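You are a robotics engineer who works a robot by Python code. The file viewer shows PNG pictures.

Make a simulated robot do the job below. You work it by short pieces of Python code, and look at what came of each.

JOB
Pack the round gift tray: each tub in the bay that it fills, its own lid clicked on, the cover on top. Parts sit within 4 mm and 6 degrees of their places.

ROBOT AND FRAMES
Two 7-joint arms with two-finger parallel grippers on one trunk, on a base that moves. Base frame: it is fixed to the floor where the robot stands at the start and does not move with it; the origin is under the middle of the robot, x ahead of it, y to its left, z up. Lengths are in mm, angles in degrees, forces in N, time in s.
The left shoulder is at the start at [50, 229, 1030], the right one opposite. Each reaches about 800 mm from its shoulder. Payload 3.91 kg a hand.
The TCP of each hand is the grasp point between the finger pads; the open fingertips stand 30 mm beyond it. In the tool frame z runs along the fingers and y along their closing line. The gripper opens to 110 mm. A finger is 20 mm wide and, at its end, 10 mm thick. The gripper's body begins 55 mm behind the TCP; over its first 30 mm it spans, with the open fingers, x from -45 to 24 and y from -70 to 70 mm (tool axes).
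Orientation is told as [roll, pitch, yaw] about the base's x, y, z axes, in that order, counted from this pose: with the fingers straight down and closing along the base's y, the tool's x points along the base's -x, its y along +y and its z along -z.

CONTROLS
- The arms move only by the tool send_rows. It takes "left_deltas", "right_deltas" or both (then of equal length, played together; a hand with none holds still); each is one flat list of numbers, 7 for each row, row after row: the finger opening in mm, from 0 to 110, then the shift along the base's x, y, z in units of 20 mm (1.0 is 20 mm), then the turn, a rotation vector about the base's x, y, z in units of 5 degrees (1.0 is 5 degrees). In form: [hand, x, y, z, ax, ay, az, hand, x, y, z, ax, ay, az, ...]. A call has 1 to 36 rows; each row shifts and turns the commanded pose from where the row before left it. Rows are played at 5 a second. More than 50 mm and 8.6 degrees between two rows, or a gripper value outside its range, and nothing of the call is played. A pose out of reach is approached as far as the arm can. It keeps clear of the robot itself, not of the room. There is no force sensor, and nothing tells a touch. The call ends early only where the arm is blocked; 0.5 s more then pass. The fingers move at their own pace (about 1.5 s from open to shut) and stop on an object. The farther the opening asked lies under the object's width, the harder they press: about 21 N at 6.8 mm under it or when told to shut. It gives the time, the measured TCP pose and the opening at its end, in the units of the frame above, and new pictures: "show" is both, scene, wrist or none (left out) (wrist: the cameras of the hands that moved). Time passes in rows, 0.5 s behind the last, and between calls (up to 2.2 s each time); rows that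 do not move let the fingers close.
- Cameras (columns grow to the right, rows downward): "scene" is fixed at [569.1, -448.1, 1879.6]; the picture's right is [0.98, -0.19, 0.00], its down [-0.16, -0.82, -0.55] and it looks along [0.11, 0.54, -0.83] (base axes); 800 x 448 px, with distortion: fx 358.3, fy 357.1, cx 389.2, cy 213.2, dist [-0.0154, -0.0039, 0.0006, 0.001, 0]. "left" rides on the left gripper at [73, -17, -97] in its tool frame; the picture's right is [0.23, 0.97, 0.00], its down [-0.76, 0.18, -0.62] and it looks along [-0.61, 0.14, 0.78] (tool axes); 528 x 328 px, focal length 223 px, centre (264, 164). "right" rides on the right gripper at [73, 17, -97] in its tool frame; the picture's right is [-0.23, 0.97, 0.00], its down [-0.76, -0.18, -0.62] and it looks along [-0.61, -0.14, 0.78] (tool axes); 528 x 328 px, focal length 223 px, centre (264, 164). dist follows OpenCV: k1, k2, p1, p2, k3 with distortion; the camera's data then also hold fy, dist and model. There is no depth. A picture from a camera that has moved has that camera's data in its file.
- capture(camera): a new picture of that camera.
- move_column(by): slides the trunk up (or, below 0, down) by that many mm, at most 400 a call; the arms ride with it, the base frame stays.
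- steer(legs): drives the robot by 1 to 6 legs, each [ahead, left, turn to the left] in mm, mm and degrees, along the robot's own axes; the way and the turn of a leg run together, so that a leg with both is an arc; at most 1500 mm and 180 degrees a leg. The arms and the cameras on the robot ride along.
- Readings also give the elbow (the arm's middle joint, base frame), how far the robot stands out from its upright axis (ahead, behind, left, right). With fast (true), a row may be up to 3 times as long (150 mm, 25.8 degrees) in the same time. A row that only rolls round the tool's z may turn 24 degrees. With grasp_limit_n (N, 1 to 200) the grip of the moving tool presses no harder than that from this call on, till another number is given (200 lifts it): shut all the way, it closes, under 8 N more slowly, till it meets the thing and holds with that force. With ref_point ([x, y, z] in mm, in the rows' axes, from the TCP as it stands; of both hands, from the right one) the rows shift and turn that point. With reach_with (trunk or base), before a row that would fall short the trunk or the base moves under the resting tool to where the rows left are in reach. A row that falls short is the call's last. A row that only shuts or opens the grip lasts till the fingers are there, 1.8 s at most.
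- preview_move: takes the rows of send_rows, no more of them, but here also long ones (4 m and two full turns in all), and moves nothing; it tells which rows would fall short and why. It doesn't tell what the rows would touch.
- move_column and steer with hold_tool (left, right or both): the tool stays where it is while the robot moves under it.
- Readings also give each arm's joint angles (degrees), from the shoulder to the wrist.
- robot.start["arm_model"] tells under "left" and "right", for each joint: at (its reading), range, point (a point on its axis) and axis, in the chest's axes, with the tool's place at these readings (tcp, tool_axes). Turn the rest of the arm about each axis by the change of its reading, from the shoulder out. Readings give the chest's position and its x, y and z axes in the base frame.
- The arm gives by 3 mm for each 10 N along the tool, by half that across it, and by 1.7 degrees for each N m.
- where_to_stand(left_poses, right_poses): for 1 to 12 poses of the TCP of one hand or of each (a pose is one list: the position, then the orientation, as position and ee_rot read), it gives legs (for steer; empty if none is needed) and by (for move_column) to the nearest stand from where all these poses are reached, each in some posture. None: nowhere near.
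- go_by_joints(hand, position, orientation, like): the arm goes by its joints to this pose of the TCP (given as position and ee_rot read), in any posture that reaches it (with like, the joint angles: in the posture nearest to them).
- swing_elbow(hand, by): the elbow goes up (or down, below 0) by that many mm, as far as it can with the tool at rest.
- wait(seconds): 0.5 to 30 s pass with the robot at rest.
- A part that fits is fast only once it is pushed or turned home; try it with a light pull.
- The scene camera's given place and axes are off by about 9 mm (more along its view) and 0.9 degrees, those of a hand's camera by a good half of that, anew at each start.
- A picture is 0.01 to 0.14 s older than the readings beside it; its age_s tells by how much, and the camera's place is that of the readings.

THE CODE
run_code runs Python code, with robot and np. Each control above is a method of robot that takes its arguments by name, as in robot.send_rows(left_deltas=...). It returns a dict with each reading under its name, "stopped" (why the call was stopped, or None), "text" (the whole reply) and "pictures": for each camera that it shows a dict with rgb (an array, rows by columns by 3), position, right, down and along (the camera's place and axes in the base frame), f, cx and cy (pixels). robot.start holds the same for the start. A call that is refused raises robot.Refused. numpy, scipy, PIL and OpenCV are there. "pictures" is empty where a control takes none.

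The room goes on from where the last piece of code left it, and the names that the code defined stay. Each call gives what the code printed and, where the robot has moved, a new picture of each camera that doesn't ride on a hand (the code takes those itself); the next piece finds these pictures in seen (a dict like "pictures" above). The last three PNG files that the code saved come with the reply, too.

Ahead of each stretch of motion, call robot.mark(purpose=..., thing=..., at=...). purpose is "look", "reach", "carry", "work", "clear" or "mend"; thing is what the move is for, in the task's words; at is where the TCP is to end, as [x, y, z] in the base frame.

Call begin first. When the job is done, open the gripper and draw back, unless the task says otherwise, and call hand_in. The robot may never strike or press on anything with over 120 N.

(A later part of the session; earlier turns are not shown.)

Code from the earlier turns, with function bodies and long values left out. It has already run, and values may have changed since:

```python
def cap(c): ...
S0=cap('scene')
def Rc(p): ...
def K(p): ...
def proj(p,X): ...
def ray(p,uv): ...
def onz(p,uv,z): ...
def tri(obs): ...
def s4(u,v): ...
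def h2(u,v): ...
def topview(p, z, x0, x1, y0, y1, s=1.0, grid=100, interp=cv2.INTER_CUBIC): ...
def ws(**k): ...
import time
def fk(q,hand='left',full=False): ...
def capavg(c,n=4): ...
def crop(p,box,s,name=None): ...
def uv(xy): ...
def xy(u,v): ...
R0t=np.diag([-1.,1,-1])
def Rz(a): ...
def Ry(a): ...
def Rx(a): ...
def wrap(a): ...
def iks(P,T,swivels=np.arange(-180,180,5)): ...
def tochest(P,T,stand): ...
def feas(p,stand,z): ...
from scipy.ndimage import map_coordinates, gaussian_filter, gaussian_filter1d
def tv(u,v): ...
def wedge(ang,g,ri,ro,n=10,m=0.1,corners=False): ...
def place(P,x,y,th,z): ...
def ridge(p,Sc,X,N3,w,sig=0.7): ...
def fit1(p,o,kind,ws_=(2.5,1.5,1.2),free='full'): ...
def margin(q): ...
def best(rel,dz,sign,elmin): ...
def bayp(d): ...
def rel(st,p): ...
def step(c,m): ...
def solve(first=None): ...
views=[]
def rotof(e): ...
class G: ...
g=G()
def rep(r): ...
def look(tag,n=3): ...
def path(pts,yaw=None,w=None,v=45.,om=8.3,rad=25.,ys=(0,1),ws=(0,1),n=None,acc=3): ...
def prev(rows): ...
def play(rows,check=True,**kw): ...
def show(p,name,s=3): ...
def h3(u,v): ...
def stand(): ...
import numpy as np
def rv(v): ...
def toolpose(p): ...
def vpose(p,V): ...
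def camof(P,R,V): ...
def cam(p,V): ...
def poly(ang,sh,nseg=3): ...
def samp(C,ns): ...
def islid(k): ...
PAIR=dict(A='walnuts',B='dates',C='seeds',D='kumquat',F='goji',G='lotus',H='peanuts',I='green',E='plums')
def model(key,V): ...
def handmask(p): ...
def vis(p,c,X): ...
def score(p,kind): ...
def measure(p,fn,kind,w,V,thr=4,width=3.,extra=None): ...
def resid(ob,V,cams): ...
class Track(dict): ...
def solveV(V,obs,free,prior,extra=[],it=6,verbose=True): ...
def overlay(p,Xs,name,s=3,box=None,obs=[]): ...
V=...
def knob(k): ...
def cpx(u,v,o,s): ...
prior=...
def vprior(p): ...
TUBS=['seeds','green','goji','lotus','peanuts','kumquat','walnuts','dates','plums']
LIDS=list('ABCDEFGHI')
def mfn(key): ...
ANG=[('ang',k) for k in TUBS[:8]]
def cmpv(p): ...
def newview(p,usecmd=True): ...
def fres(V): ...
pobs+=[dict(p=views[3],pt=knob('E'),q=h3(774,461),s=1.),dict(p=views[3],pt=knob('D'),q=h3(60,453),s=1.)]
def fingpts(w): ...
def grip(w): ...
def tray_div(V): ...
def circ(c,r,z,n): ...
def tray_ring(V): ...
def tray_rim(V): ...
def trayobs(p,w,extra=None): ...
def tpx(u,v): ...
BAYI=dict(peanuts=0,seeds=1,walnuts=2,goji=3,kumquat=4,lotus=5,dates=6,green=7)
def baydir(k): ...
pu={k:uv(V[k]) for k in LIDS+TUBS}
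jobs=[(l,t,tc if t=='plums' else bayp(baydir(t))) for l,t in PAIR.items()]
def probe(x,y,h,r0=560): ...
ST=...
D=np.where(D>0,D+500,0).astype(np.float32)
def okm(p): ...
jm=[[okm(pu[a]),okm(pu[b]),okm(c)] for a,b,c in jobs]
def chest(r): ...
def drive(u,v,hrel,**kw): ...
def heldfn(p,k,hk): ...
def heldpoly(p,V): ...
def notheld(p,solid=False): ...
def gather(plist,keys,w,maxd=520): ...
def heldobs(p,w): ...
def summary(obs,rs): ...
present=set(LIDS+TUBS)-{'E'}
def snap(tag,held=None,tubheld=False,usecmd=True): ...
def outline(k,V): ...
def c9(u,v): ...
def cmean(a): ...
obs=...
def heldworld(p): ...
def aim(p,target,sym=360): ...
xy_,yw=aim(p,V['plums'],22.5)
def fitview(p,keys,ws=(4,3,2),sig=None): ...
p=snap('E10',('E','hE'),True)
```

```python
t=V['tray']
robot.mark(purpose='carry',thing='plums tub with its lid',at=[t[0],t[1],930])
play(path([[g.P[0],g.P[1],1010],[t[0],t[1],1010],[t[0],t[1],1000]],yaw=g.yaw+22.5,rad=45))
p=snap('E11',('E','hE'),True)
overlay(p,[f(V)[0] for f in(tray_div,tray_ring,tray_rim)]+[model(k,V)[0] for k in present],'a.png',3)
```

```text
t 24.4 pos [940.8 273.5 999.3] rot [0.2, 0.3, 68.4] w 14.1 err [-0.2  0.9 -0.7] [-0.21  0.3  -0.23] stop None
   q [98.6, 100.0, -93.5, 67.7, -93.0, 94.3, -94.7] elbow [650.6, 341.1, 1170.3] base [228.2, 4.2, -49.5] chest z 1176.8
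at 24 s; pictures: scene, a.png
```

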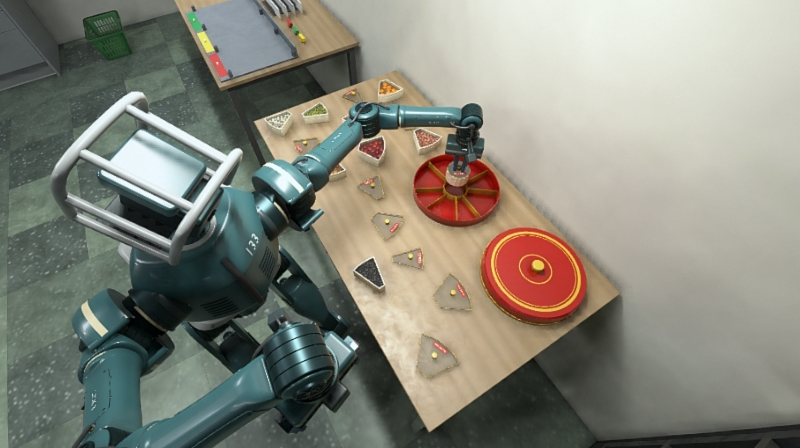

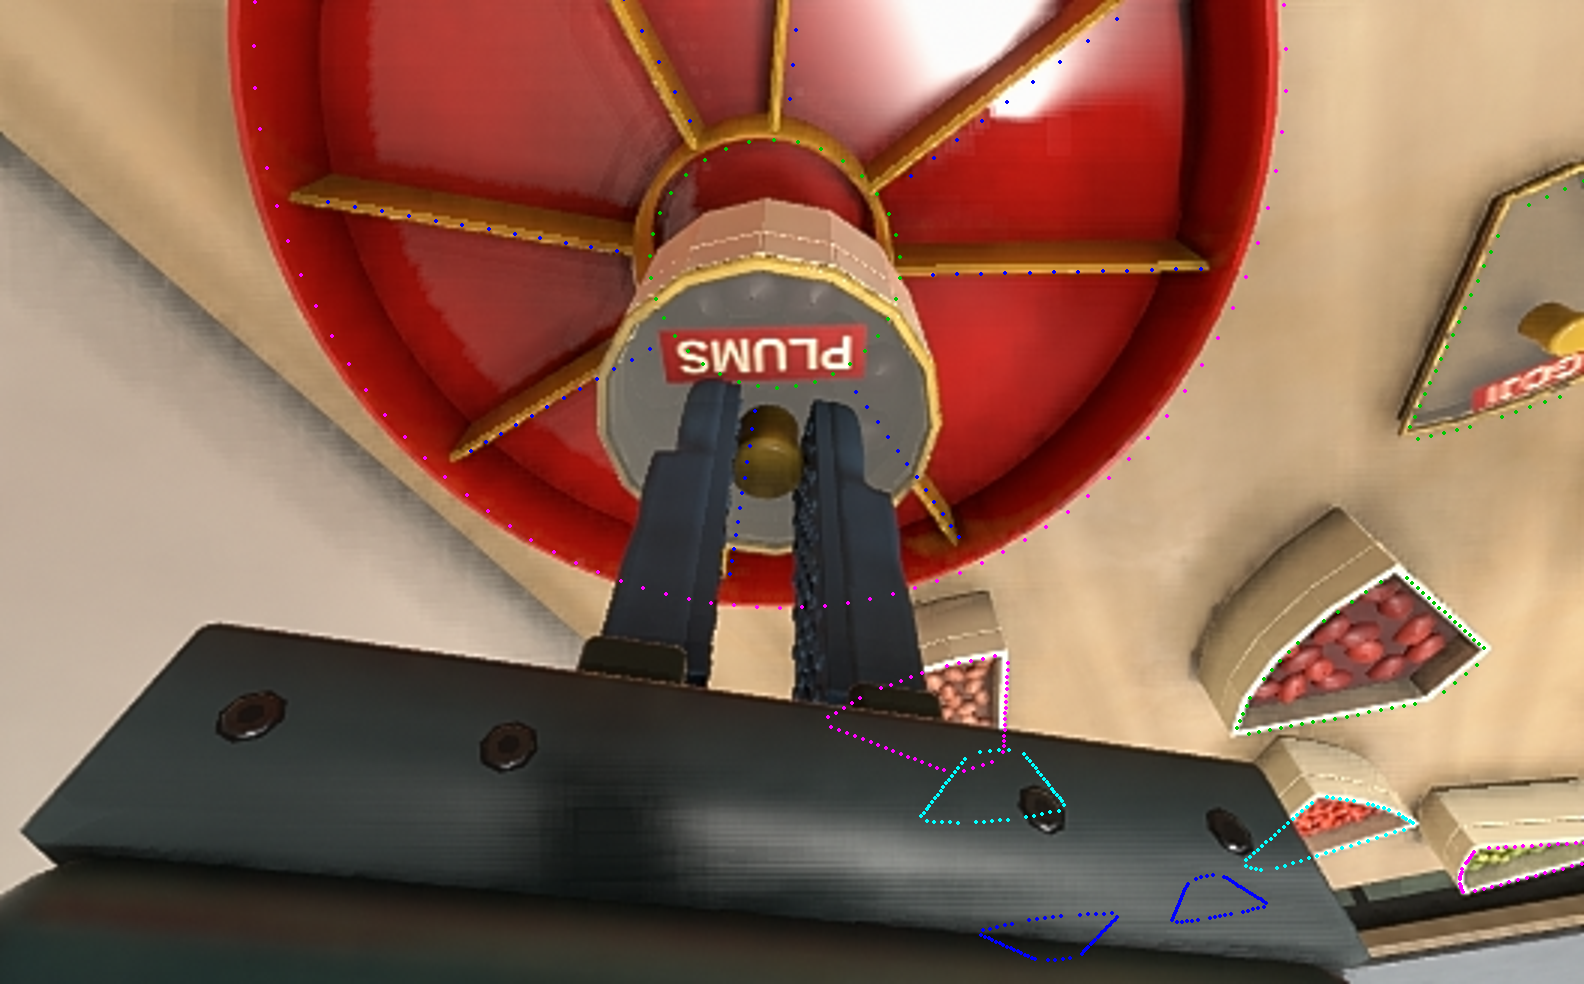

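```python
src4='''
def edge(c,Sc,X,N3,w,sig=.8):
    """edge where Sc falls along +N3"""
    u=proj(c,X); t=proj(c,X+np.cross([0,0,1],N3))-u; n=np.c_[t[:,1],-t[:,0]]; n/=np.linalg.norm(n,axis=1)[:,None]
    n*=np.sign(((proj(c,X+N3)-u)*n).sum(1))[:,None]
    s=np.arange(-w-3,w+3.01,0.1); tt=np.c_[-n[:,1],n[:,0]]; prof=0
    for o in [-1.5,-.75,0,.75,1.5]:
        Q=u[:,None]+n[:,None]*s[None,:,None]+o*tt[:,None]; prof=prof+map_coordinates(Sc,[Q[...,1],Q[...,0]],order=1,mode='nearest')/5
    r=-gaussian_filter1d(prof,sig*10,axis=1,order=1)*(sig*10)*2.5; r[:,np.abs(s)>w]=-1e9; j=r.argmax(1); st=r[np.arange(len(j)),j]; st[np.abs(s[j])>w-.15]=0
    return u+n*s[j][:,None],n,st
# V['tr']: divider top z, half thickness, ring inner r, ring outer r, wall outer r, wall top z, floor z, table z
def tr_div(side,top):
    def fn(V):
        t=V['tray']; s=V['tr']; a=np.radians(V['div']+t[2])[:,None]; r=np.linspace(54,134,13)[None]
        N=np.c_[(-np.sin(a)+0*r).ravel(),(np.cos(a)+0*r).ravel(),np.zeros(104)]*side
        return np.c_[(t[0]+r*np.cos(a)).ravel(),(t[1]+r*np.sin(a)).ravel(),np.full(104,s[0] if top else s[6])]+N*s[1],N
    return fn
def tr_circ(ri,zi,sgn,n):
    def fn(V):
        X,N=circ(V['tray'],V['tr'][ri],V['tr'][zi],n); return X,N*sgn
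    return fn
def occl(c,X):
    """is X hidden by the tray's wall, ring or dividers?"""
    t=V['tray']; s=V['tr']; hid=np.zeros(len(X),bool); d=c['position']-X; d=d/d[:,2:]
    h=np.arange(1.5,46,.75); Q=X[:,None]+d[:,None]*h[None,:,None]; q=Q[...,:2]-t[:2]; r=np.linalg.norm(q,axis=2); z=Q[...,2]
    hid|=((np.abs(r-s[4]+1.5)<2.5)&(z<s[5]+3)&(r<s[4]-.2)).any(1)
    if X[0,2]<s[0]-5:
        own=np.abs(np.linalg.norm(X[:,:2]-t[:2],axis=1)-(s[2]+s[3])/2)<4
        hid|=((r>s[2]-2)&(r<s[3]+2)&(z<s[0]+3)).any(1)&~own
        a0=np.degrees(np.arctan2(X[:,1]-t[1],X[:,0]-t[0]))
        for a in V['div']+t[2]:
            e=np.array([np.cos(np.radians(a)),np.sin(np.radians(a))]); al=q@e; ac=q@[-e[1],e[0]]
            hid|=((al>s[3])&(al<s[4])&(np.abs(ac)<4)&(z<s[0]+3)).any(1)&((np.abs(wrap(a0-a))>4)|own)
    for k in cur_in[0]:
        o=V['in',k]; C=place(outline(k,V)[0],*o[:3],0)[:,:2]; C=(C-C.mean(0)); C=C*(1+2/np.linalg.norm(C,axis=1))[:,None]+place(outline(k,V)[0],*o[:3],0)[:,:2].mean(0)
        from scipy.spatial import ConvexHull
        E=ConvexHull(C).equations; ins=((Q[...,:2]@E[:,:2].T+E[:,2]).max(2)<2.5)&(z<V['inz'][0]+1); hid|=ins.any(1)
    return hid
cur_in=[[]]
def trayobs(p,w):
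    c=cam(p,V); I=p['rgb'].astype(float); gold=I[...,1]-I[...,2]; red=I[...,0]-1.3*I[...,1]; out=[]; ex=notheld(p,True) if 'id' in p else None
    cur_in[0]=p.get('inbay',[])
    L=[('dT+',tr_div(1,1),gold,-1),('dT-',tr_div(-1,1),gold,-1),('dB+',tr_div(1,0),gold,1),('dB-',tr_div(-1,0),gold,1),
       ('riT',tr_circ(2,0,-1,40),gold,-1),('roT',tr_circ(3,0,1,40),gold,-1),('riB',tr_circ(2,6,-1,40),gold,1),('roB',tr_circ(3,6,1,40),gold,1),('wT',tr_circ(4,5,1,120),red,-1),('wB',tr_circ(4,7,1,120),red,1)]
    for nm,fn,Sc,face in L:
        X,N=fn(V); d=c['position']-X; f=(d*N).sum(1)/d[:,2]
        ok=vis(p,c,X)&((f<.01) if face<0 else (f>.12))
        if ex is not None: ok&=ex(c,X)
        if nm[:2]=='ro': ok&=np.abs(wrap(np.degrees(np.arctan2(N[:,1],N[:,0]))[:,None]-V['div']-V['tray'][2])).min(1)>8
        if ok.sum()<3: continue
        if nm[0]!='w' or nm=='wT' and 0: ok&=~occl(c,X)
        if ok.sum()<3: continue
        q,n,st=edge(c,Sc,X[ok],N[ok],w); gd=st>15
        if gd.sum()>=3: out.append(dict(p=p,fn=fn,idx=np.where(ok)[0][gd],q=q[gd],n=n[gd],k=nm,s=(.7 if face<0 else 1.) if 'id' in p else 1.2))
    return out
def obsX(obs): return [ob['fn'](V)[0][ob['idx']] for ob in obs if 'fn' in ob]
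'''
exec(src4); open('lib.py','a').write(src4)
p=views[11]; c=cam(p,V)
V['tr']=np.array([880,1.5,40.5,43.5,152,893,854,850.]); prior['tr']=(V['tr'].copy(),np.array([5,.5,3,3,5,5,3,3.]))
V['tray'][:2]=tri([(c,h3(765,130))]*1+[(dict(c,position=np.array([0,0,0.])),h3(765,130))])[0][:2]*0+V['tray'][:2]+[3.2,-3.2]
prior['tray']=(V['tray'].copy(),np.array([20,20,.01]))
for w in [6,4,3,2]:
    ob=trayobs(p,w); sd,rs=solveV(V,ob,['tray','tr','div'],prior)
print(V['tray'].round(2),V['tr'].round(2),np.diff(np.r_[V['div'],V['div'][0]+360]).round(2)); summary(ob,rs)
overlay(p,obsX(ob),'a.png',5,(60,0,440,220))
```

```text
[945.01 270.53  -0.  ] [877.92   1.55  39.88  42.65 149.93 889.84 854.96 850.  ] [46.75 33.03 53.78 40.15 49.2  44.01 56.58 36.52]
[(11, 'dT+', 28, 0.1), (11, 'dT-', 28, 0.1), (11, 'dB+', 6, 0.1), (11, 'dB-', 22, 0.1), (11, 'riT', 14, 0.24), (11, 'roT', 4, 0.3), (11, 'roB', 4, 0.16), (11, 'wT', 62, 0.1)]
at 24 s; pictures: a.png
```

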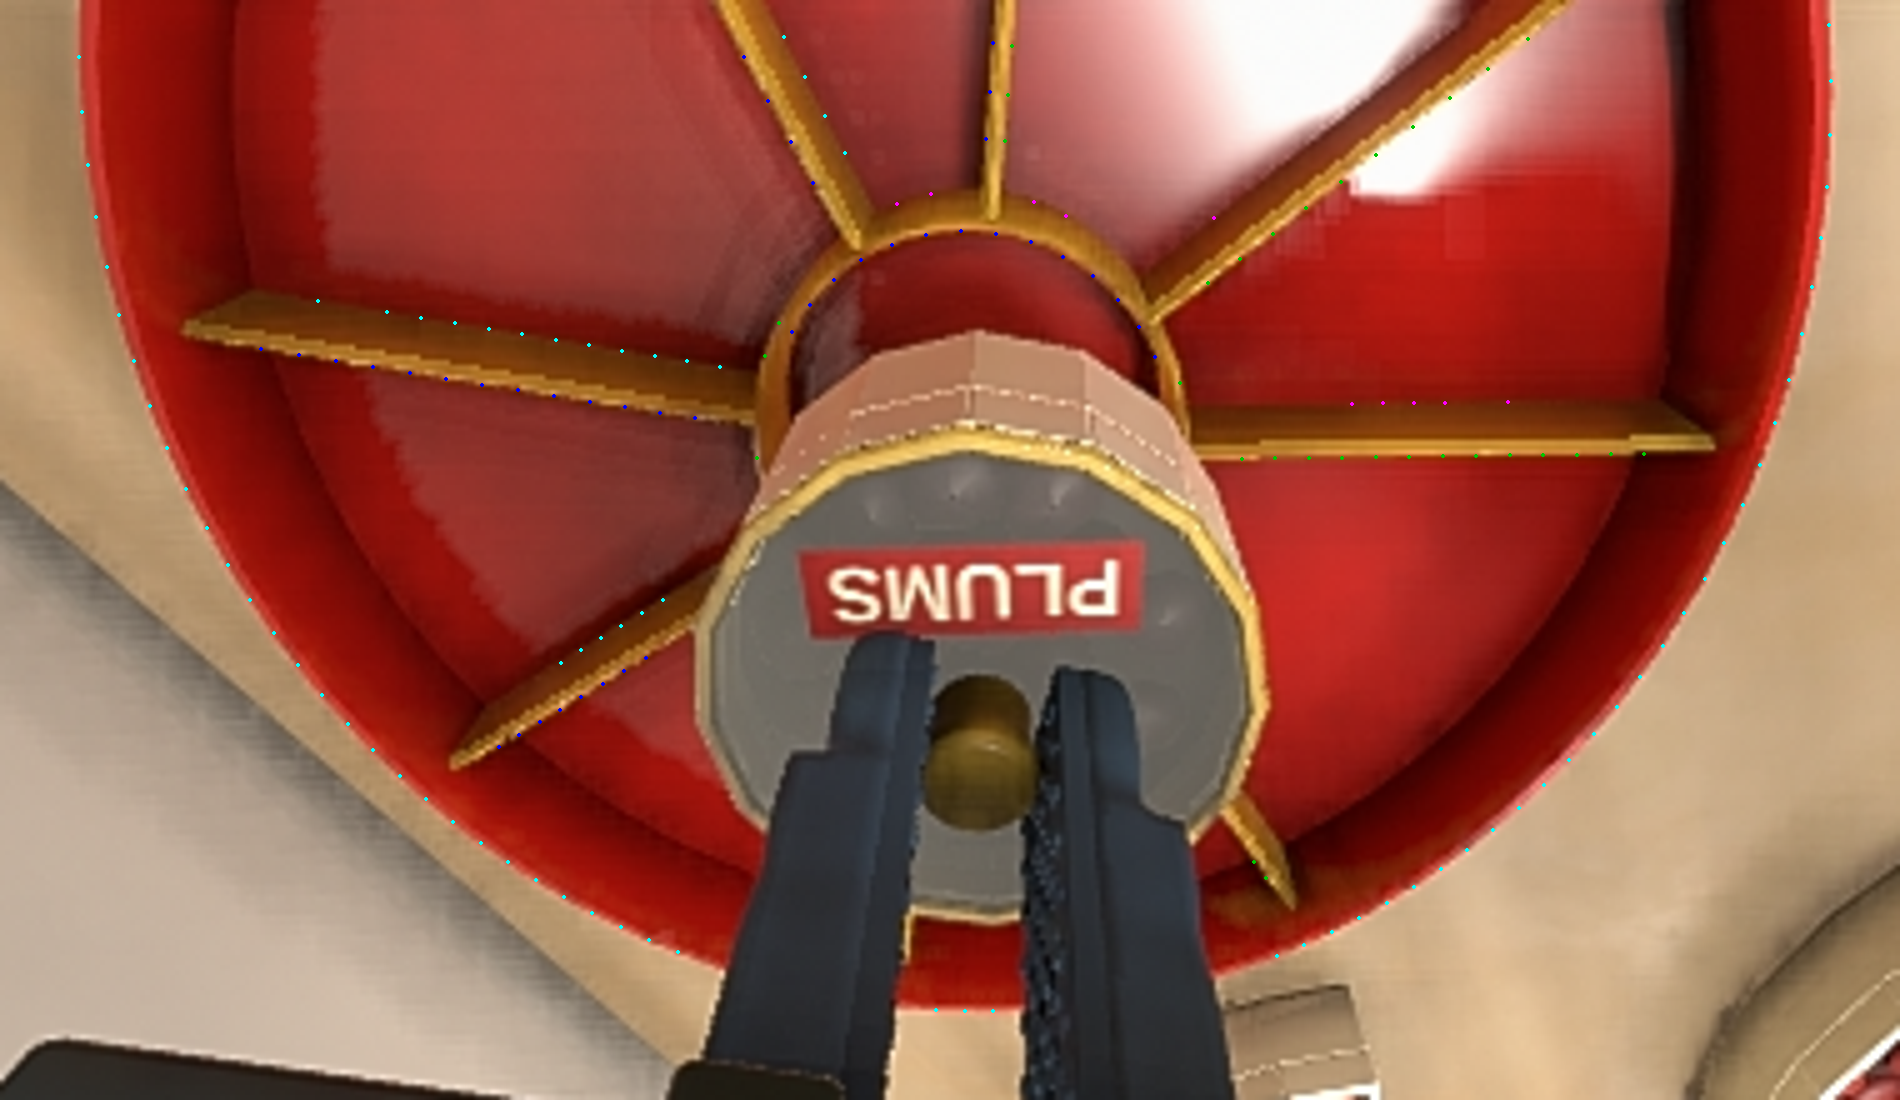

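```python
def tie(V):
    d=np.diff(np.r_[V['div'],V['div'][0]+360]); return np.array([(d[i]-V['ang',k][0])/.1 for k,i in BAYI.items()])
prior['tr']=(V['tr'].copy(),np.array([5,.5,3,3,5,5,3,3.]))
HK=['hE']
def fullBA(ws=(2,1.5),vs=None,freecal=True):
    global obs,rs,sd
    vs=views if vs is None else vs
    fr=(['mount','scene','knob','lid','tub','rad','fing','tr','div']+ANG if freecal else [])+['tray']+HK+LIDS+TUBS+[('v',p['id']) for p in vs]
    for w in ws:
        obs=gather([S0]+vs,LIDS+TUBS,w,600)+sum([heldobs(p,2) for p in vs if p.get('held') and not p.get('tubheld')],[])+sum([trayobs(p,w+.5) for p in [S0]+vs if not p.get('notray')],[])
        sd,rs=solveV(V,obs+pobs,fr,prior,[fres,tie],it=4)
    for k in fr[:10]: print(k if not isinstance(k,tuple) else '',V[k].round(2),sd[k].round(2))
for i in (8,9): views[i]['present']=views[i]['present']-{'plums'}; views[i]['tubheld']=True
t0=time.time(); fullBA((3,2.5,1.5)); print(time.time()-t0)
print(V['tray'].round(2),sd['tray'].round(2),V['hE'].round(2),[round(V[k][0],2) for k in ANG])
summary([o for o in obs if o['p'].get('id',0)>=10],[r for o,r in zip(obs,rs) if o['p'].get('id',0)>=10])
for p in views[5:]: cmpv(p)
```

```text
mount [ 7.19  5.42 -0.13 -0.14  0.22 -0.3 ] [0.47 0.27 0.9  0.05 0.05 0.05]
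scene [-4.22 -4.64 -5.8  -0.21  0.05  0.34] [2.07 1.76 2.06 0.11 0.1  0.06]
knob [ -0.88 872.81] [0.74 1.04]
lid [  4.42  51.24 146.56 858.56] [0.29 0.7  0.72 0.92]
tub [  4.88  50.34 145.67 891.56] [0.5  1.35 1.31 0.94]
rad [37.71 37.36] [0.07 0.17]
fing [ 1.44  0.32 -0.45] [0.35 0.84 0.31]
tr [880.77   1.27  39.93  42.53 149.84 889.68 855.38 852.05] [1.01 0.13 0.24 0.31 0.32 1.01 1.04 0.99]
div [-151.4  -104.75  -71.59  -18.23   21.8    71.79  115.53  172.07] [0.16 0.2  0.19 0.16 0.15 0.19 0.17 0.15]
 [33.18] [0.14]
16.118279218673706
[944.08 270.95  -0.  ] [0.46 0.6  0.01] [ 2.50e-01 -2.00e-02 -3.01e+01 -8.11e+00  0.00e+00 -1.90e-01] [np.float64(33.18), np.float64(36.54), np.float64(39.98), np.float64(43.76), np.float64(46.66), np.float64(50.03), np.float64(53.36), np.float64(56.53)]
[(10, 'A', 12, 0.39), (10, 'B', 28, 0.15), (10, 'C', 47, 0.2), (10, 'D', 33, 0.3), (11, 'F', 28, 0.15), (11, 'peanuts', 6, 0.13), (11, 'dates', 51, 0.09), (11, 'dT+', 28, 0.3), (11, 'dT-', 29, 0.19), (11, 'dB+', 6, 0.1), (11, 'dB-', 22, 0.1), (11, 'riT', 14, 0.25), (11, 'roT', 3, 0.19), (11, 'roB', 4, 0.3), (11, 'wT', 63, 0.1)]
5 E5 fit-cmd [-0.04 -0.45 -0.86] [-0.12  0.08 -0.09]  read-cmd [-0.53 -1.25 -1.33] [-0.06  0.08 -0.16]
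6 E6 fit-cmd [-0.94  1.7   0.06] [-0.04 -0.08  0.12]  read-cmd [-1.33 -0.36  0.42] [ 0.08  0.05 -0.14]
7 E7 fit-cmd [-0.96 -0.16  0.09] [-0.03  0.02 -0.05]  read-cmd [-1.62  0.33 -0.23] [-0.02  0.06 -0.13]
8 E8 fit-cmd [-1.26 -0.37  1.02] [-0.07  0.01  0.04]  read-cmd [-2.23 -0.29  1.03] [-0.08 -0.08 -0.15]
9 E9 fit-cmd [-1.44 -1.25  8.24] [-0.08 -0.13 -0.03]  read-cmd [-2.47 -1.86  8.12] [-0.09 -0.05 -0.22]
10 E10 fit-cmd [-1.4  -0.76 -0.64] [-0.08 -0.02 -0.06]  read-cmd [-3.11 -0.82 -0.64] [-0.02  0.07 -0.24]
11 E11 fit-cmd [-0.49  1.54 -0.15] [-0.06  0.27 -0.13]  read-cmd [-0.58  1.05  0.18] [-0.22  0.35 -0.27]
at 24 s; pictures: none, as the robot has not moved
```

```python
p=views[11]
xy_,yw=aim(p,[*V['tray'][:2],heldworld(p)[1]])
play(path([[*xy_,975],[*xy_,961]],v=15,rad=8,acc=2))
p=snap('E12',('E','hE'),True)
def fittray(p,ws=(3,2,1.5),freetray=False):
    pr=dict(prior); m,s=prior['v',p['id']]; pr['v',p['id']]=(m,np.array([1.5,1.5,.6,.1,.1,.3]))
    for w in ws:
        ob=trayobs(p,w); sd,rs=solveV(V,ob,[('v',p['id'])],pr)
    summary(ob,rs); cmpv(p); print('sd',sd['v',p['id']].round(2)); return ob
ob=fittray(p)
aim(p,[*V['tray'][:2],heldworld(p)[1]])
X,_=heldfn(p,'E','hE')(V); N=heldfn(p,'E','hE')(V)[1]
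overlay(p,obsX(ob),'a.png',4,(30,0,480,240))
overlay(p,[X+N*1.3-[0,0,43],circ(V['tray'],V['tr'][2],V['tr'][0],90)[0]],'b.png',10,(185,40,330,160))
```

```text
shift [ 3.62 -3.41] turn 0.0
t 25.6 pos [943.5 269.6 960.2] rot [0.2, 0.3, 68.4] w 14.1 err [-1.1  0.4 -0.8] [-0.21  0.3  -0.23] stop None
   q [95.1, 99.3, -99.0, 66.9, -88.9, 86.3, -94.6] elbow [649.4, 339.6, 1173.6] base [228.2, 4.2, -49.5] chest z 1176.8
[(12, 'dT+', 29, 0.2), (12, 'dT-', 35, 0.11), (12, 'dB+', 12, 0.14), (12, 'dB-', 24, 0.21), (12, 'riT', 10, 0.24), (12, 'roT', 4, 0.35), (12, 'roB', 5, 0.31), (12, 'wT', 53, 0.11)]
12 E12 fit-cmd [-0.79  1.72 -0.46] [-0.15  0.26 -0.13]  read-cmd [-2.04  1.22 -0.41] [-0.2   0.33 -0.32]
sd [0.16 0.14 0.1  0.07 0.06 0.05]
shift [ 0.29 -0.14] turn 0.0
at 26 s; pictures: scene, a.png, b.png
```

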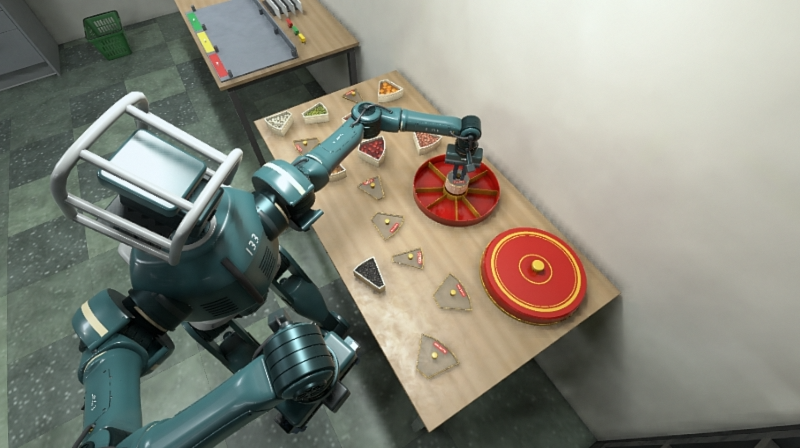

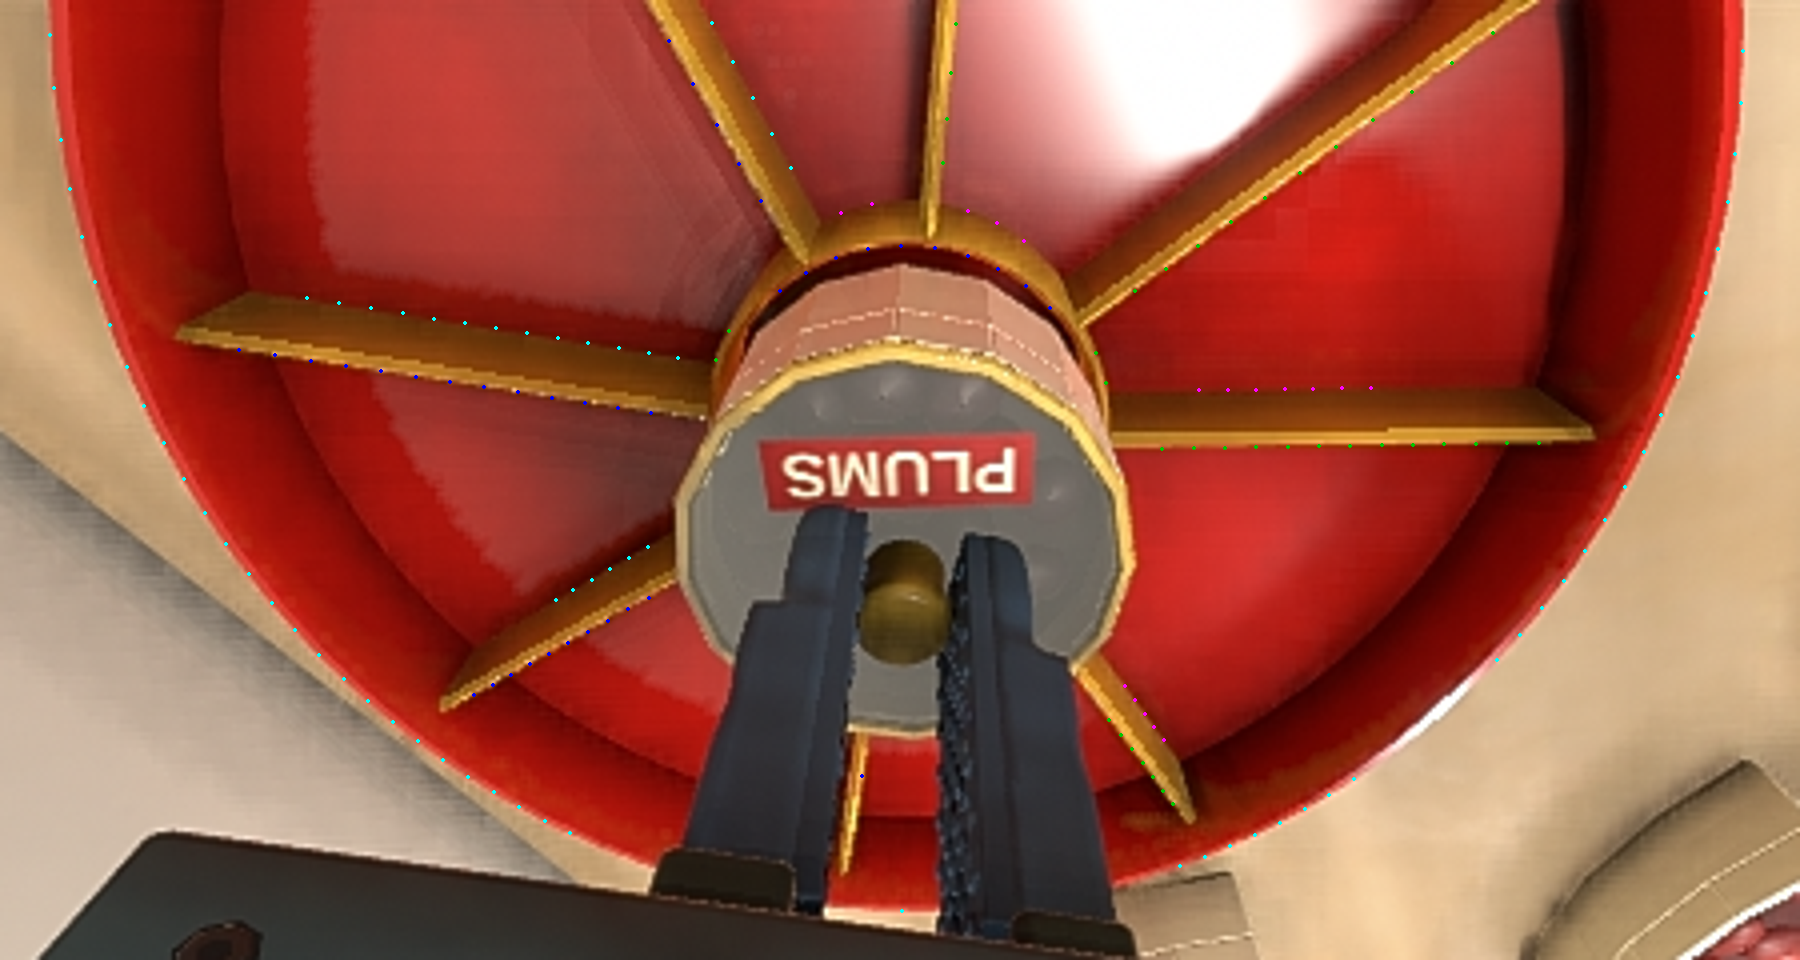

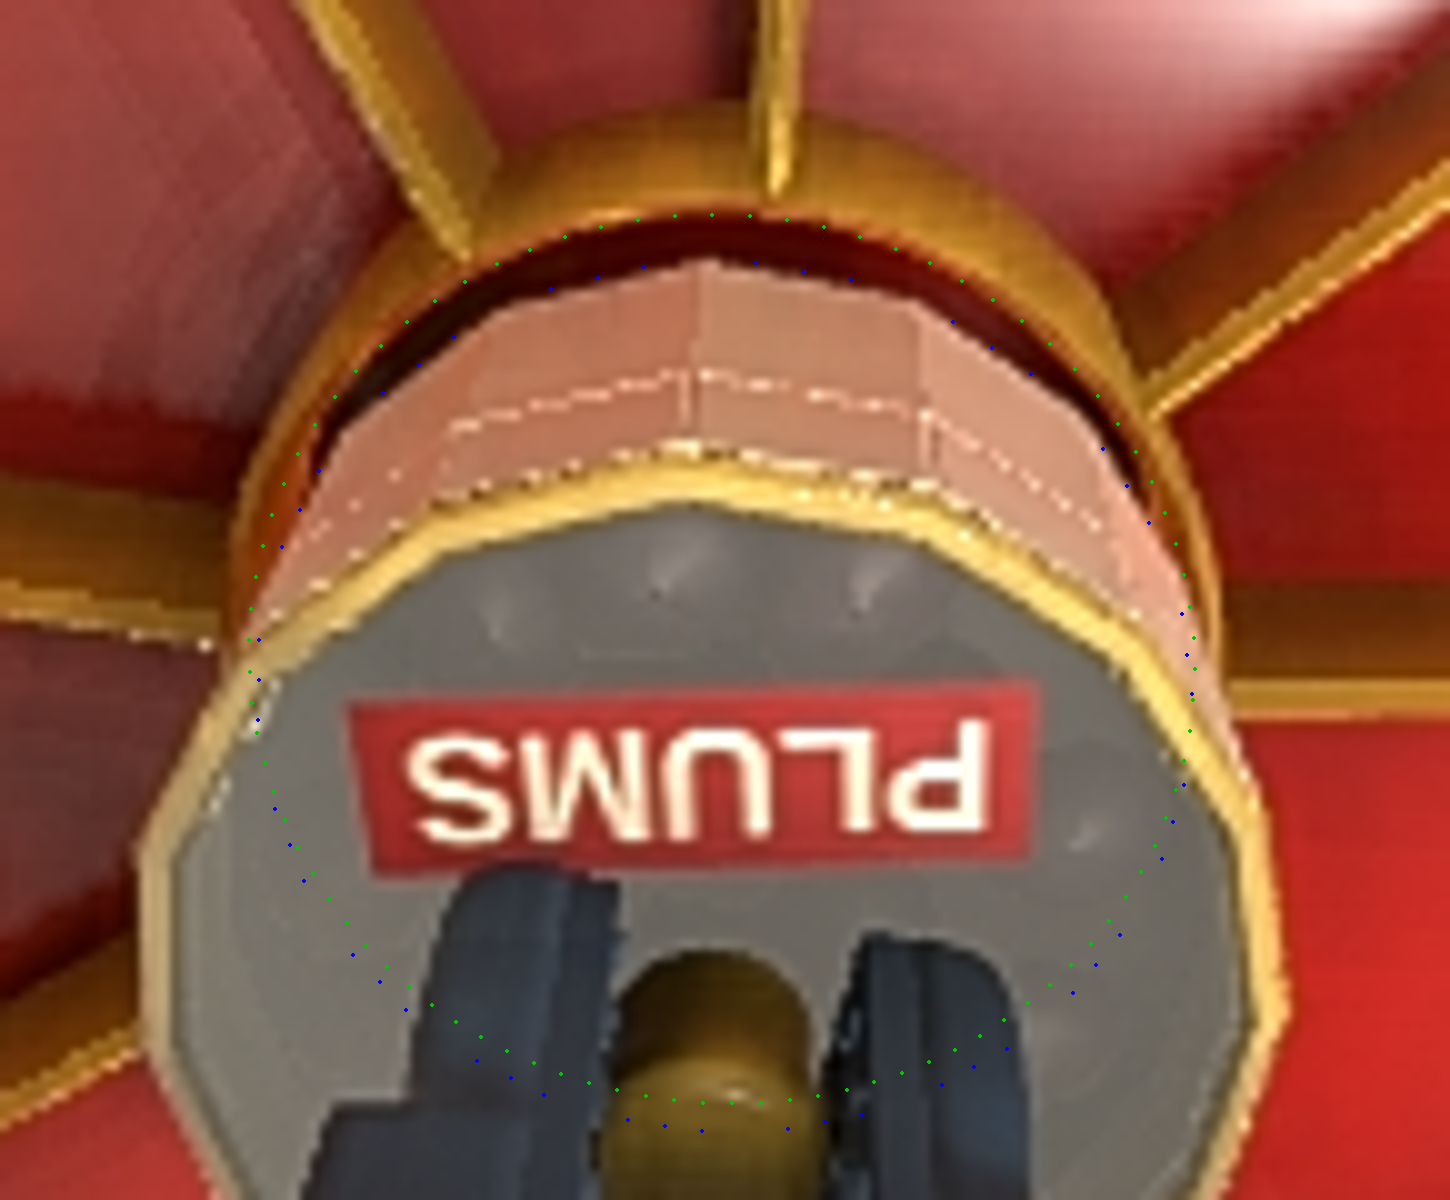

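```python
xy_,yw=aim(p,[*V['tray'][:2],heldworld(p)[1]])
robot.mark(purpose='carry',thing='plums tub with its lid',at=[xy_[0],xy_[1],928.5])
play(path([[*xy_,957],[*xy_,926]],v=7,rad=2,acc=2))
p=snap('E13',('E','hE'),True,usecmd=False); prior['v',p['id']]=(prior['v',p['id']][0],np.array([1,1,2,.16,.16,.16]))
def fittray(p,ws=(3,2,1.5),sz=.6):
    pr=dict(prior); m,s=prior['v',p['id']]; pr['v',p['id']]=(m,np.array([1.5,1.5,sz,.1,.1,.3]))
    for w in ws:
        ob=trayobs(p,w); sd,rs=solveV(V,ob,[('v',p['id'])],pr)
    summary(ob,rs); cmpv(p); print('sd',sd['v',p['id']].round(2)); return ob
ob=fittray(p,sz=3); print(heldworld(p),V['tray'])
overlay(p,obsX(ob),'a.png',3)
```

```text
shift [ 0.29 -0.14] turn 0.0
t 27.3 pos [941.3 268.5 930.6] rot [0.0, 0.1, 68.3] w 14.2 err [-3.6 -0.6  4.6] [-0.09  0.04 -0.33] stop None
   q [92.2, 98.4, -103.3, 66.4, -85.6, 79.8, -94.7] elbow [656.3, 336.6, 1171.5] base [228.2, 4.2, -49.5] chest z 1177.3
[(13, 'dT+', 42, 0.35), (13, 'dT-', 33, 0.1), (13, 'dB+', 10, 0.1), (13, 'dB-', 21, 0.2), (13, 'roB', 5, 0.4), (13, 'wT', 44, 0.1)]
13 E13 fit-cmd [-1.86  1.05  3.59] [-0.16  0.14 -0.12]  read-cmd [-3.85 -0.16  4.52] [-0.1   0.11 -0.32]
sd [0.12 0.11 0.08 0.07 0.05 0.04]
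(array([943.07184814, 270.27787246, 899.49562304]), np.float64(60.398386606673235)) [ 9.44079469e+02  2.70952440e+02 -5.06532351e-06]
at 27 s; pictures: scene, a.png
```

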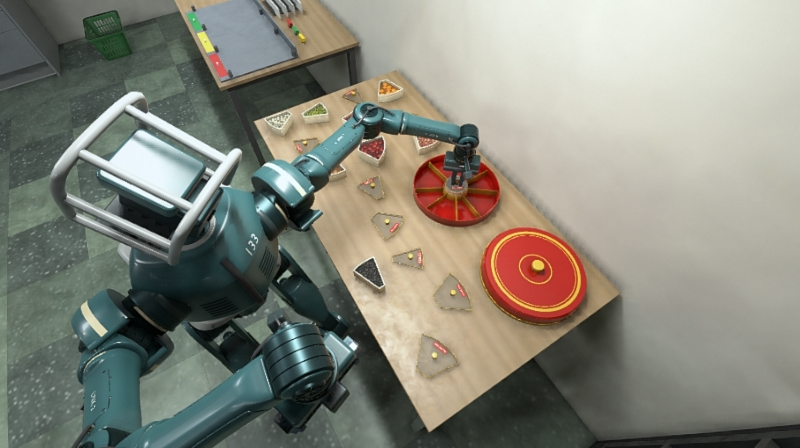

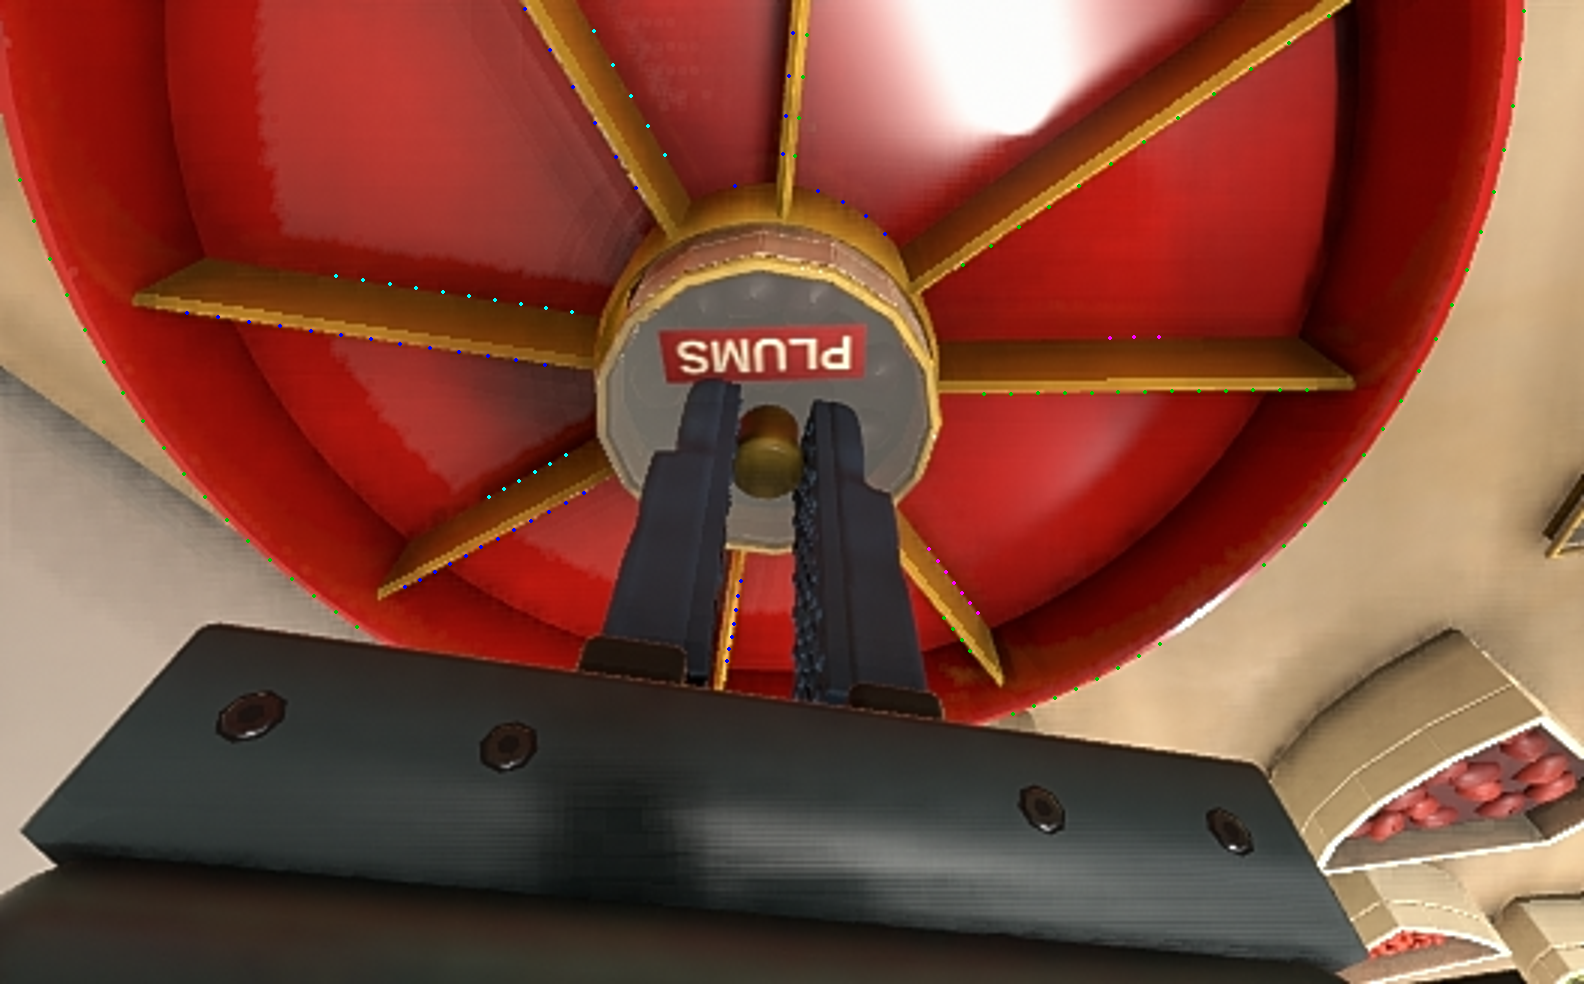

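```python
V['in','E']=np.array([*heldworld(p)[0][:2],heldworld(p)[1]]); V['inz']=np.array([899.5]); inbay=['E']
def bestm(r,a,dz):
    P=np.array([50+r*np.cos(np.radians(a)),229+r*np.sin(np.radians(a)),dz]); b=-1
    for q,el,sw in iks(P,Rz(a+180)@R0t,np.arange(40,161,8)*1.):
        if q[5]>0 and el[2]>-150 and 30<q[0]<165: b=max(b,margin(q))
    return b
RS=np.array([230,250,275,300,350,400,450,500,550,575,590,600]); AS=np.arange(-30,151,10)
MM=np.array([[min(bestm(r,a,890-1178),bestm(r,a,1000-1178)) for a in AS] for r in RS])
print('    ',' '.join('%3d'%a for a in AS))
for r,m in zip(RS,MM): print('%4d'%r,' '.join('%3d'%x for x in m))
from scipy.interpolate import RegularGridInterpolator
MI=RegularGridInterpolator((RS,AS),MM,bounds_error=False,fill_value=-1)
def okm(p,mm=8):
    r,a=rel(ST,p); return np.where((MI(np.c_[r,a])>=mm)&(a>-12)&(r<590),0,1e6)
def replan(done,mm=8):
    global ST,D,jm,jobs
    c,h=chest(g.r); cur=(*uv(c),h-19.8)
    ST=np.array([(u,v,h) for v in range(-270,651,30) for h in [-85,-78,-70,-60,-50,-40,-25,-10] for u in [272 if h<=-78 else (264 if h<=-70 else 256),190]]+[cur],float)
    D=np.linalg.norm(ST[:,None,:2]-ST[None,:,:2],axis=2)+4*np.abs(ST[:,None,2]-ST[None,:,2]); D=np.where(D>0,D+500,0).astype(np.float32)
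    tc=uv(V['tray']); bp=lambda d:tc+101*np.array([np.cos(np.radians(d-19.8)),np.sin(np.radians(d-19.8))])
    jobs=[(l,t,bp(baydir(t))) for l,t in PAIR.items() if l not in done]; n=len(jobs)
    jm=[[okm(uv(V[a]),mm),okm(uv(V[b]),mm),okm(c,mm)] for a,b,c in jobs]
    C={0:np.full(len(ST),1e7)}; C[0][-1]=0; B={}
    for s in range(2**n):
        for k in range(n):
            if s>>k&1: continue
            c=C[s]; ar=[]
            for m in jm[k]: c,a=step(c,m); ar.append(a)
            t=s|1<<k
            if t not in C: C[t]=np.full(len(ST),1e7); B[t]=[None]*len(ST)
            for i in np.where(c<C[t])[0]:
                C[t][i]=c[i]; i2=ar[2][i]; i1=ar[1][i2]; B[t][i]=(s,k,ar[0][i1],i1,i2,i)
    t=2**n-1; c,a=step(C[t],okm(pu['cover'])+okm(tc)); i=c.argmin(); print('cost',c[i]); seq=[('cover',ST[i])]; i=a[i]
    while t:
        s,k,i0,i1,i2,i3=B[t][i]; seq.append((jobs[k][:2],*[(ST[j].round(),np.round(rel(ST[j],q)).ravel()) for j,q in zip((i1,i2,i3),(uv(V[jobs[k][0]]),uv(V[jobs[k][1]]),jobs[k][2]))])); t=s;i=i0
    for x in seq[::-1]: print(str(x).replace('array','').replace('.','').replace(' ',''))
replan('E')
```

```text
-30 -20 -10   0  10  20  30  40  50  60  70  80  90 100 110 120 130 140 150
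 230   0   0   0   0   0   0   0   0   0   0   0  -1  -1  -1  -1  -1  -1  -1  -1
 250   4   4   4   4   4   4   4   4   4   4   4  -1  -1  -1  -1  -1  -1  -1  -1
 275   9   9   9   9   9   9  -1   9   9   9   9   2  -1  -1  -1  -1  -1  -1  -1
 300  15  15  15  15  15  15  -1  15  15  15  14   4  -1  -1  -1  -1  -1  -1  -1
 350  26  26  26  26  26  26  22  26  26  26  19   9   0  -1  -1  -1  -1  -1  -1
 400  37  35  35  35  28  28  22  -1  35  32  24  15   5  -1  -1  -1  -1  -1  -1
 450  35  35  34  34  33  28  28  22  28  35  30  21  11   5   1  -1  -1  -1  -1
 500  30  36  33  32  32  31  27  27  22  32  35  28  18  12   7   1  -1  -1  -1
 550  20  30  34  32  30  30  30  26  26  22  34  35  27  22  15   8   0  -1  -1
 575  14  24  32  32  31  29  29  29  26  25  -1  35  33  27  20  12   4  -1  -1
 590   8  18  28  29  29  29  28  28  28  25  23  23  29  29  23  14   5  -1  -1
 600   3  12  17  17  17  17  17  17  17  17  17  17  17  17  17  16   8  -1  -1
cost 5016.160583496094
(('I','green'),(([190,240,-50]),([582,76])),(([190,240,-50]),([373,81])),(([272,300,-78]),([510,35])))
(('H','peanuts'),(([272,300,-78]),([524,82])),(([272,300,-78]),([525,65])),(([272,300,-78]),([570,31])))
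(('D','kumquat'),(([272,300,-78]),([411,16])),(([272,300,-78]),([583,100])),(([272,60,-78]),([569,70])))
(('C','seeds'),(([272,60,-78]),([329,23])),(([272,60,-78]),([268,-0])),(([272,60,-78]),([494,52])))
(('A','walnuts'),(([272,60,-78]),([558,-3])),(([190,-90,-40]),([315,77])),(([256,-210,-40]),([589,31])))
(('B','dates'),(([256,-210,-40]),([432,-6])),(([256,-210,-40]),([488,79])),(([256,-210,-40]),([490,50])))
(('G','lotus'),(([256,-210,-40]),([514,111])),(([256,-150,-40]),([590,118])),(([256,-150,-40]),([568,44])))
(('F','goji'),(([256,-150,-40]),([312,60])),(([256,-150,-40]),([590,87])),(([264,-180,-70]),([582,75])))
('cover',([264,-180,-70]))
at 27 s; pictures: none, as the robot has not moved
```

```python
for i in range(2,len(RS)):
    for j in range(1,11):
        if MM[i,j]<0: MM[i,j]=min(MM[i,j-1],MM[i,j+1])
MI=RegularGridInterpolator((RS,AS),MM,bounds_error=False,fill_value=-1)
replan('E',7)
print(prev(path([[g.P[0],g.P[1],990],[V['B'][0],V['B'][1],990],[V['B'][0],V['B'][1],890]])))
print(prev(path([[g.P[0],g.P[1],990],[V['dates'][0],V['dates'][1],990],[V['dates'][0],V['dates'][1],917]],yaw=g.yaw+60)))
print({k:round(baydir(k),1) for k in BAYI}); print({k:V[k].round(1) for k in present})
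```

```text
cost 5001.206115722656
(('I','green'),(([190,240,-50]),([582,76])),(([190,240,-50]),([373,81])),(([256,300,-60]),([580,14])))
(('D','kumquat'),(([256,300,-60]),([488,-3])),(([256,300,-60]),([586,74])),(([272,90,-78]),([574,67])))
(('C','seeds'),(([272,90,-78]),([354,21])),(([272,90,-78]),([298,-2])),(([272,90,-78]),([508,49])))
(('H','peanuts'),(([272,90,-78]),([579,103])),(([272,90,-78]),([520,88])),(([272,90,-78]),([440,50])))
(('A','walnuts'),(([272,90,-78]),([587,-3])),(([190,-90,-40]),([315,77])),(([256,-210,-40]),([589,31])))
(('B','dates'),(([256,-210,-40]),([432,-6])),(([256,-210,-40]),([488,79])),(([256,-210,-40]),([490,50])))
(('G','lotus'),(([256,-210,-40]),([514,111])),(([256,-150,-40]),([590,118])),(([256,-150,-40]),([568,44])))
(('F','goji'),(([256,-150,-40]),([312,60])),(([256,-150,-40]),([590,87])),(([264,-180,-70]),([582,75])))
('cover',([264,-180,-70]))
every row is in reach
every row is in reach
{'peanuts': np.float64(-128.1), 'seeds': np.float64(-88.2), 'walnuts': np.float64(-44.9), 'goji': np.float64(1.8), 'kumquat': np.float64(46.8), 'lotus': np.float64(93.7), 'dates': np.float64(143.8), 'green': np.float64(190.3)}
{'G': array([ 432.4,  600.7, -157.8]), 'lotus': array([ 338.7,  727.8, -139.8]), 'D': array([682.3, 179. , -46.1]), 'A': array([ 726.9, -261. ,   40.1]), 'goji': array([ 647.3,  686.2, -123.5]), 'I': array([658.6, 883.1, 110.7]), 'dates': array([691.5, 503.8, -16.7]), 'seeds': array([596.6,  -2. , 116.3]), 'C': array([727.3,  39.1,  -9.7]), 'kumquat': array([809. , 841.5, -78.4]), 'walnuts': array([510.1, 439.7, -91.4]), 'peanuts': array([896.4, 515.3, -65.8]), 'H': array([853.8, 666. ,  90.8]), 'B': array([ 827.5, -100.8,   12.6]), 'F': array([659. , 341.3, 111.5]), 'green': array([491.2, 752.1,  18.3])}
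at 27 s; pictures: scene
```

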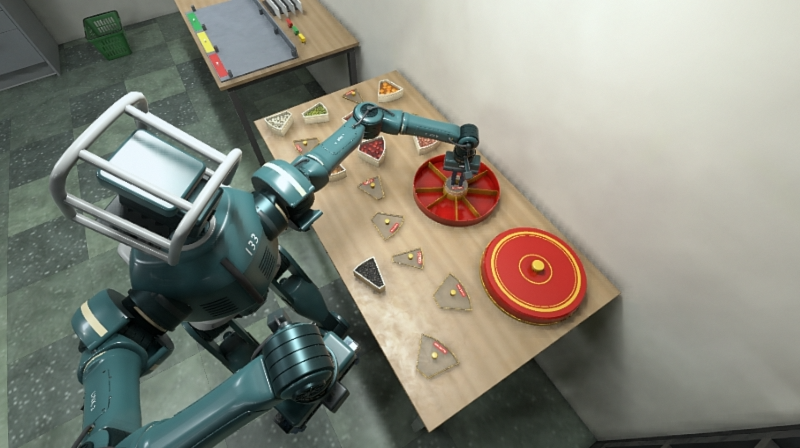

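```python
src5='''
def inset(C,o):
    d=np.roll(C,-1,0)-C; n=np.c_[-d[:,1],d[:,0]]/np.linalg.norm(d,axis=1)[:,None]; m=np.roll(n,1,0)
    return C-o*(n+m)/(1+(n*m).sum(1))[:,None]
def outer(k,V):
    k=PAIR.get(k,k)
    if k=='plums':
        b=-np.radians(np.arange(16)*22.5); return np.c_[np.cos(b),np.sin(b)]*V['rad'][0]
    a=V['ang',k][0]; s=V['shape']; return poly(a,[s[0],s[1]+s[3]*(a-45)/12,s[2]])
def outline(k,V):
    C=inset(outer(k,V),V['lid' if islid(k) else 'tub'][0])
    return samp(C,[3]*16 if len(C)==16 else [16,5,5,5,16,4])
'''
exec(src5); open('lib.py','a').write(src5)
I=views[13]['rgb'].astype(float)
for i in (11,12,13):
    p=views[i]; c=cam(p,V); I=p['rgb'].astype(float)
    for nm,z,Sc,sg in [('floor junction',V['tr'][6],I[...,0],1),('top inner edge',V['tr'][5],I[...,0]+I[...,1],-1)]:
        X,N=circ(V['tray'],147,z,180); ok=vis(p,c,X)&notheld(p,True)(c,X); q,n,st=edge(c,Sc,X[ok],N[ok]*sg,3); gd=st>10
        r=np.linalg.norm(onz(c,q[gd],z)[:,:2]-V['tray'][:2],axis=1); print(i,nm,gd.sum(),np.percentile(r,[25,50,75]).round(2))
V['I']=np.array([656.5,863.,120.]); prior['I']=(V['I'].copy(),np.array([3,3,3.]))
V['shape']=np.array([2.6,47,145.7,0.]); prior['shape']=(V['shape'].copy(),np.array([1,3,3,2.]))
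V['lid'][0]=1.2; V['tub'][0]=1.65; V['rad'][0]=39.
prior['lid']=(V['lid'].copy(),np.array([.15,1,1,5])); prior['tub']=(V['tub'].copy(),np.array([.3,1,1,5])); prior['rad']=(V['rad'].copy(),2)
for k in LIDS+TUBS:
    if k not in('E','plums'): V[k][:2]+=1.5*np.array([np.cos(np.radians(V[k][2])),np.sin(np.radians(V[k][2]))])
V['knob'][0]-=1.5; prior['knob']=(np.array([-1.5,873]),np.array([3,5]))
RIN=147.
def tie(V):
    d=np.diff(np.r_[V['div'],V['div'][0]+360]); s=V['shape']
    return np.array([(d[i]-V['ang',k][0])/.1 for k,i in BAYI.items()]+[(s[0]+s[2]-RIN-V['tr'][1])/.3])
def fullBA(ws=(2,1.5),vs=None,freecal=True):
    global obs,rs,sd
    vs=views if vs is None else vs
    fr=(['mount','scene','knob','lid','tub','rad','shape','tr','div','fing']+ANG if freecal else [])+['tray']+HK+LIDS+TUBS+[('v',p['id']) for p in vs]
    for w in ws:
        obs=gather([S0]+vs,LIDS+TUBS,w,620)+sum([heldobs(p,2) for p in vs if p.get('held') and not p.get('tubheld')],[])+sum([trayobs(p,w+.5) for p in [S0]+vs if not p.get('notray')],[])
        sd,rs=solveV(V,obs+pobs,fr,prior,[fres,tie],it=4)
    for k in fr[:10]: print(k if not isinstance(k,tuple) else '',V[k].round(2),sd[k].round(2))
fullBA((2,1.5))
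print(V['tray'].round(2),[float(round(V[k][0],2)) for k in ANG],V['I'].round(1))
summary([o for o in obs if o['p'].get('id',0)>=10],[r for o,r in zip(obs,rs) if o['p'].get('id',0)>=10])
```

```text
11 floor junction 72 [145.22 145.38 145.54]
11 top inner edge 80 [148.2  149.38 149.62]
12 floor junction 76 [145.12 145.27 145.43]
12 top inner edge 76 [147.29 148.7  149.41]
13 floor junction 67 [144.99 145.17 145.34]
13 top inner edge 57 [147.25 147.36 148.92]
mount [ 7.1   5.43 -0.1  -0.18  0.19 -0.35] [0.44 0.26 0.87 0.05 0.05 0.04]
scene [-3.82 -5.35 -6.75 -0.25  0.07  0.28] [1.94 1.5  1.92 0.09 0.09 0.06]
knob [ -3.21 873.08] [0.45 0.99]
lid [  1.2   51.24 146.56 858.69] [0.13 1.   1.   0.88]
tub [  1.79  50.34 145.67 891.91] [0.15 1.   1.   0.9 ]
rad [38.92 37.36] [0.15 2.  ]
shape [  2.49  47.78 145.83   1.55] [0.17 0.27 0.26 0.17]
tr [880.21   1.38  39.81  42.52 149.6  890.05 855.89 851.9 ] [0.94 0.08 0.17 0.19 0.29 0.93 0.96 0.94]
div [-151.55 -104.62  -71.69  -18.14   21.85   72.    115.46  171.93] [0.1  0.13 0.13 0.11 0.11 0.13 0.11 0.11]
fing [ 1.45  0.39 -0.46] [0.34 0.82 0.31]
[943.89 270.34  -0.  ] [32.98, 36.54, 39.95, 43.54, 46.93, 50.13, 53.53, 56.44] [656.7 866.  121.5]
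[(10, 'A', 12, 0.34), (10, 'B', 29, 0.11), (10, 'C', 48, 0.2), (10, 'D', 33, 0.3), (11, 'F', 28, 0.12), (11, 'goji', 26, 0.1), (11, 'peanuts', 5, 0.01), (11, 'dates', 51, 0.09), (12, 'F', 17, 0.19), (12, 'goji', 28, 0.09), (12, 'dates', 48, 0.11), (13, 'goji', 26, 0.09), (13, 'dates', 34, 0.11), (11, 'dT+', 28, 0.2), (11, 'dT-', 29, 0.19), (11, 'dB+', 6, 0.07), (11, 'dB-', 22, 0.07), (11, 'riT', 14, 0.2), (11, 'roT', 3, 0.27), (11, 'roB', 3, 0.34), (11, 'wT', 63, 0.1), (12, 'dT+', 35, 0.21), (12, 'dT-', 35, 0.16), (12, 'dB+', 12, 0.05), (12, 'dB-', 24, 0.11), (12, 'riT', 10, 0.19), (12, 'roT', 4, 0.37), (12, 'roB', 4, 0.37), (12, 'wT', 55, 0.11), (13, 'dT+', 43, 0.2), (13, 'dT-', 33, 0.08), (13, 'dB+', 10, 0.01), (13, 'dB-', 21, 0.11), (13, 'roB', 5, 0.31), (13, 'wT', 45, 0.09)]
at 27 s; pictures: none, as the robot has not moved
```

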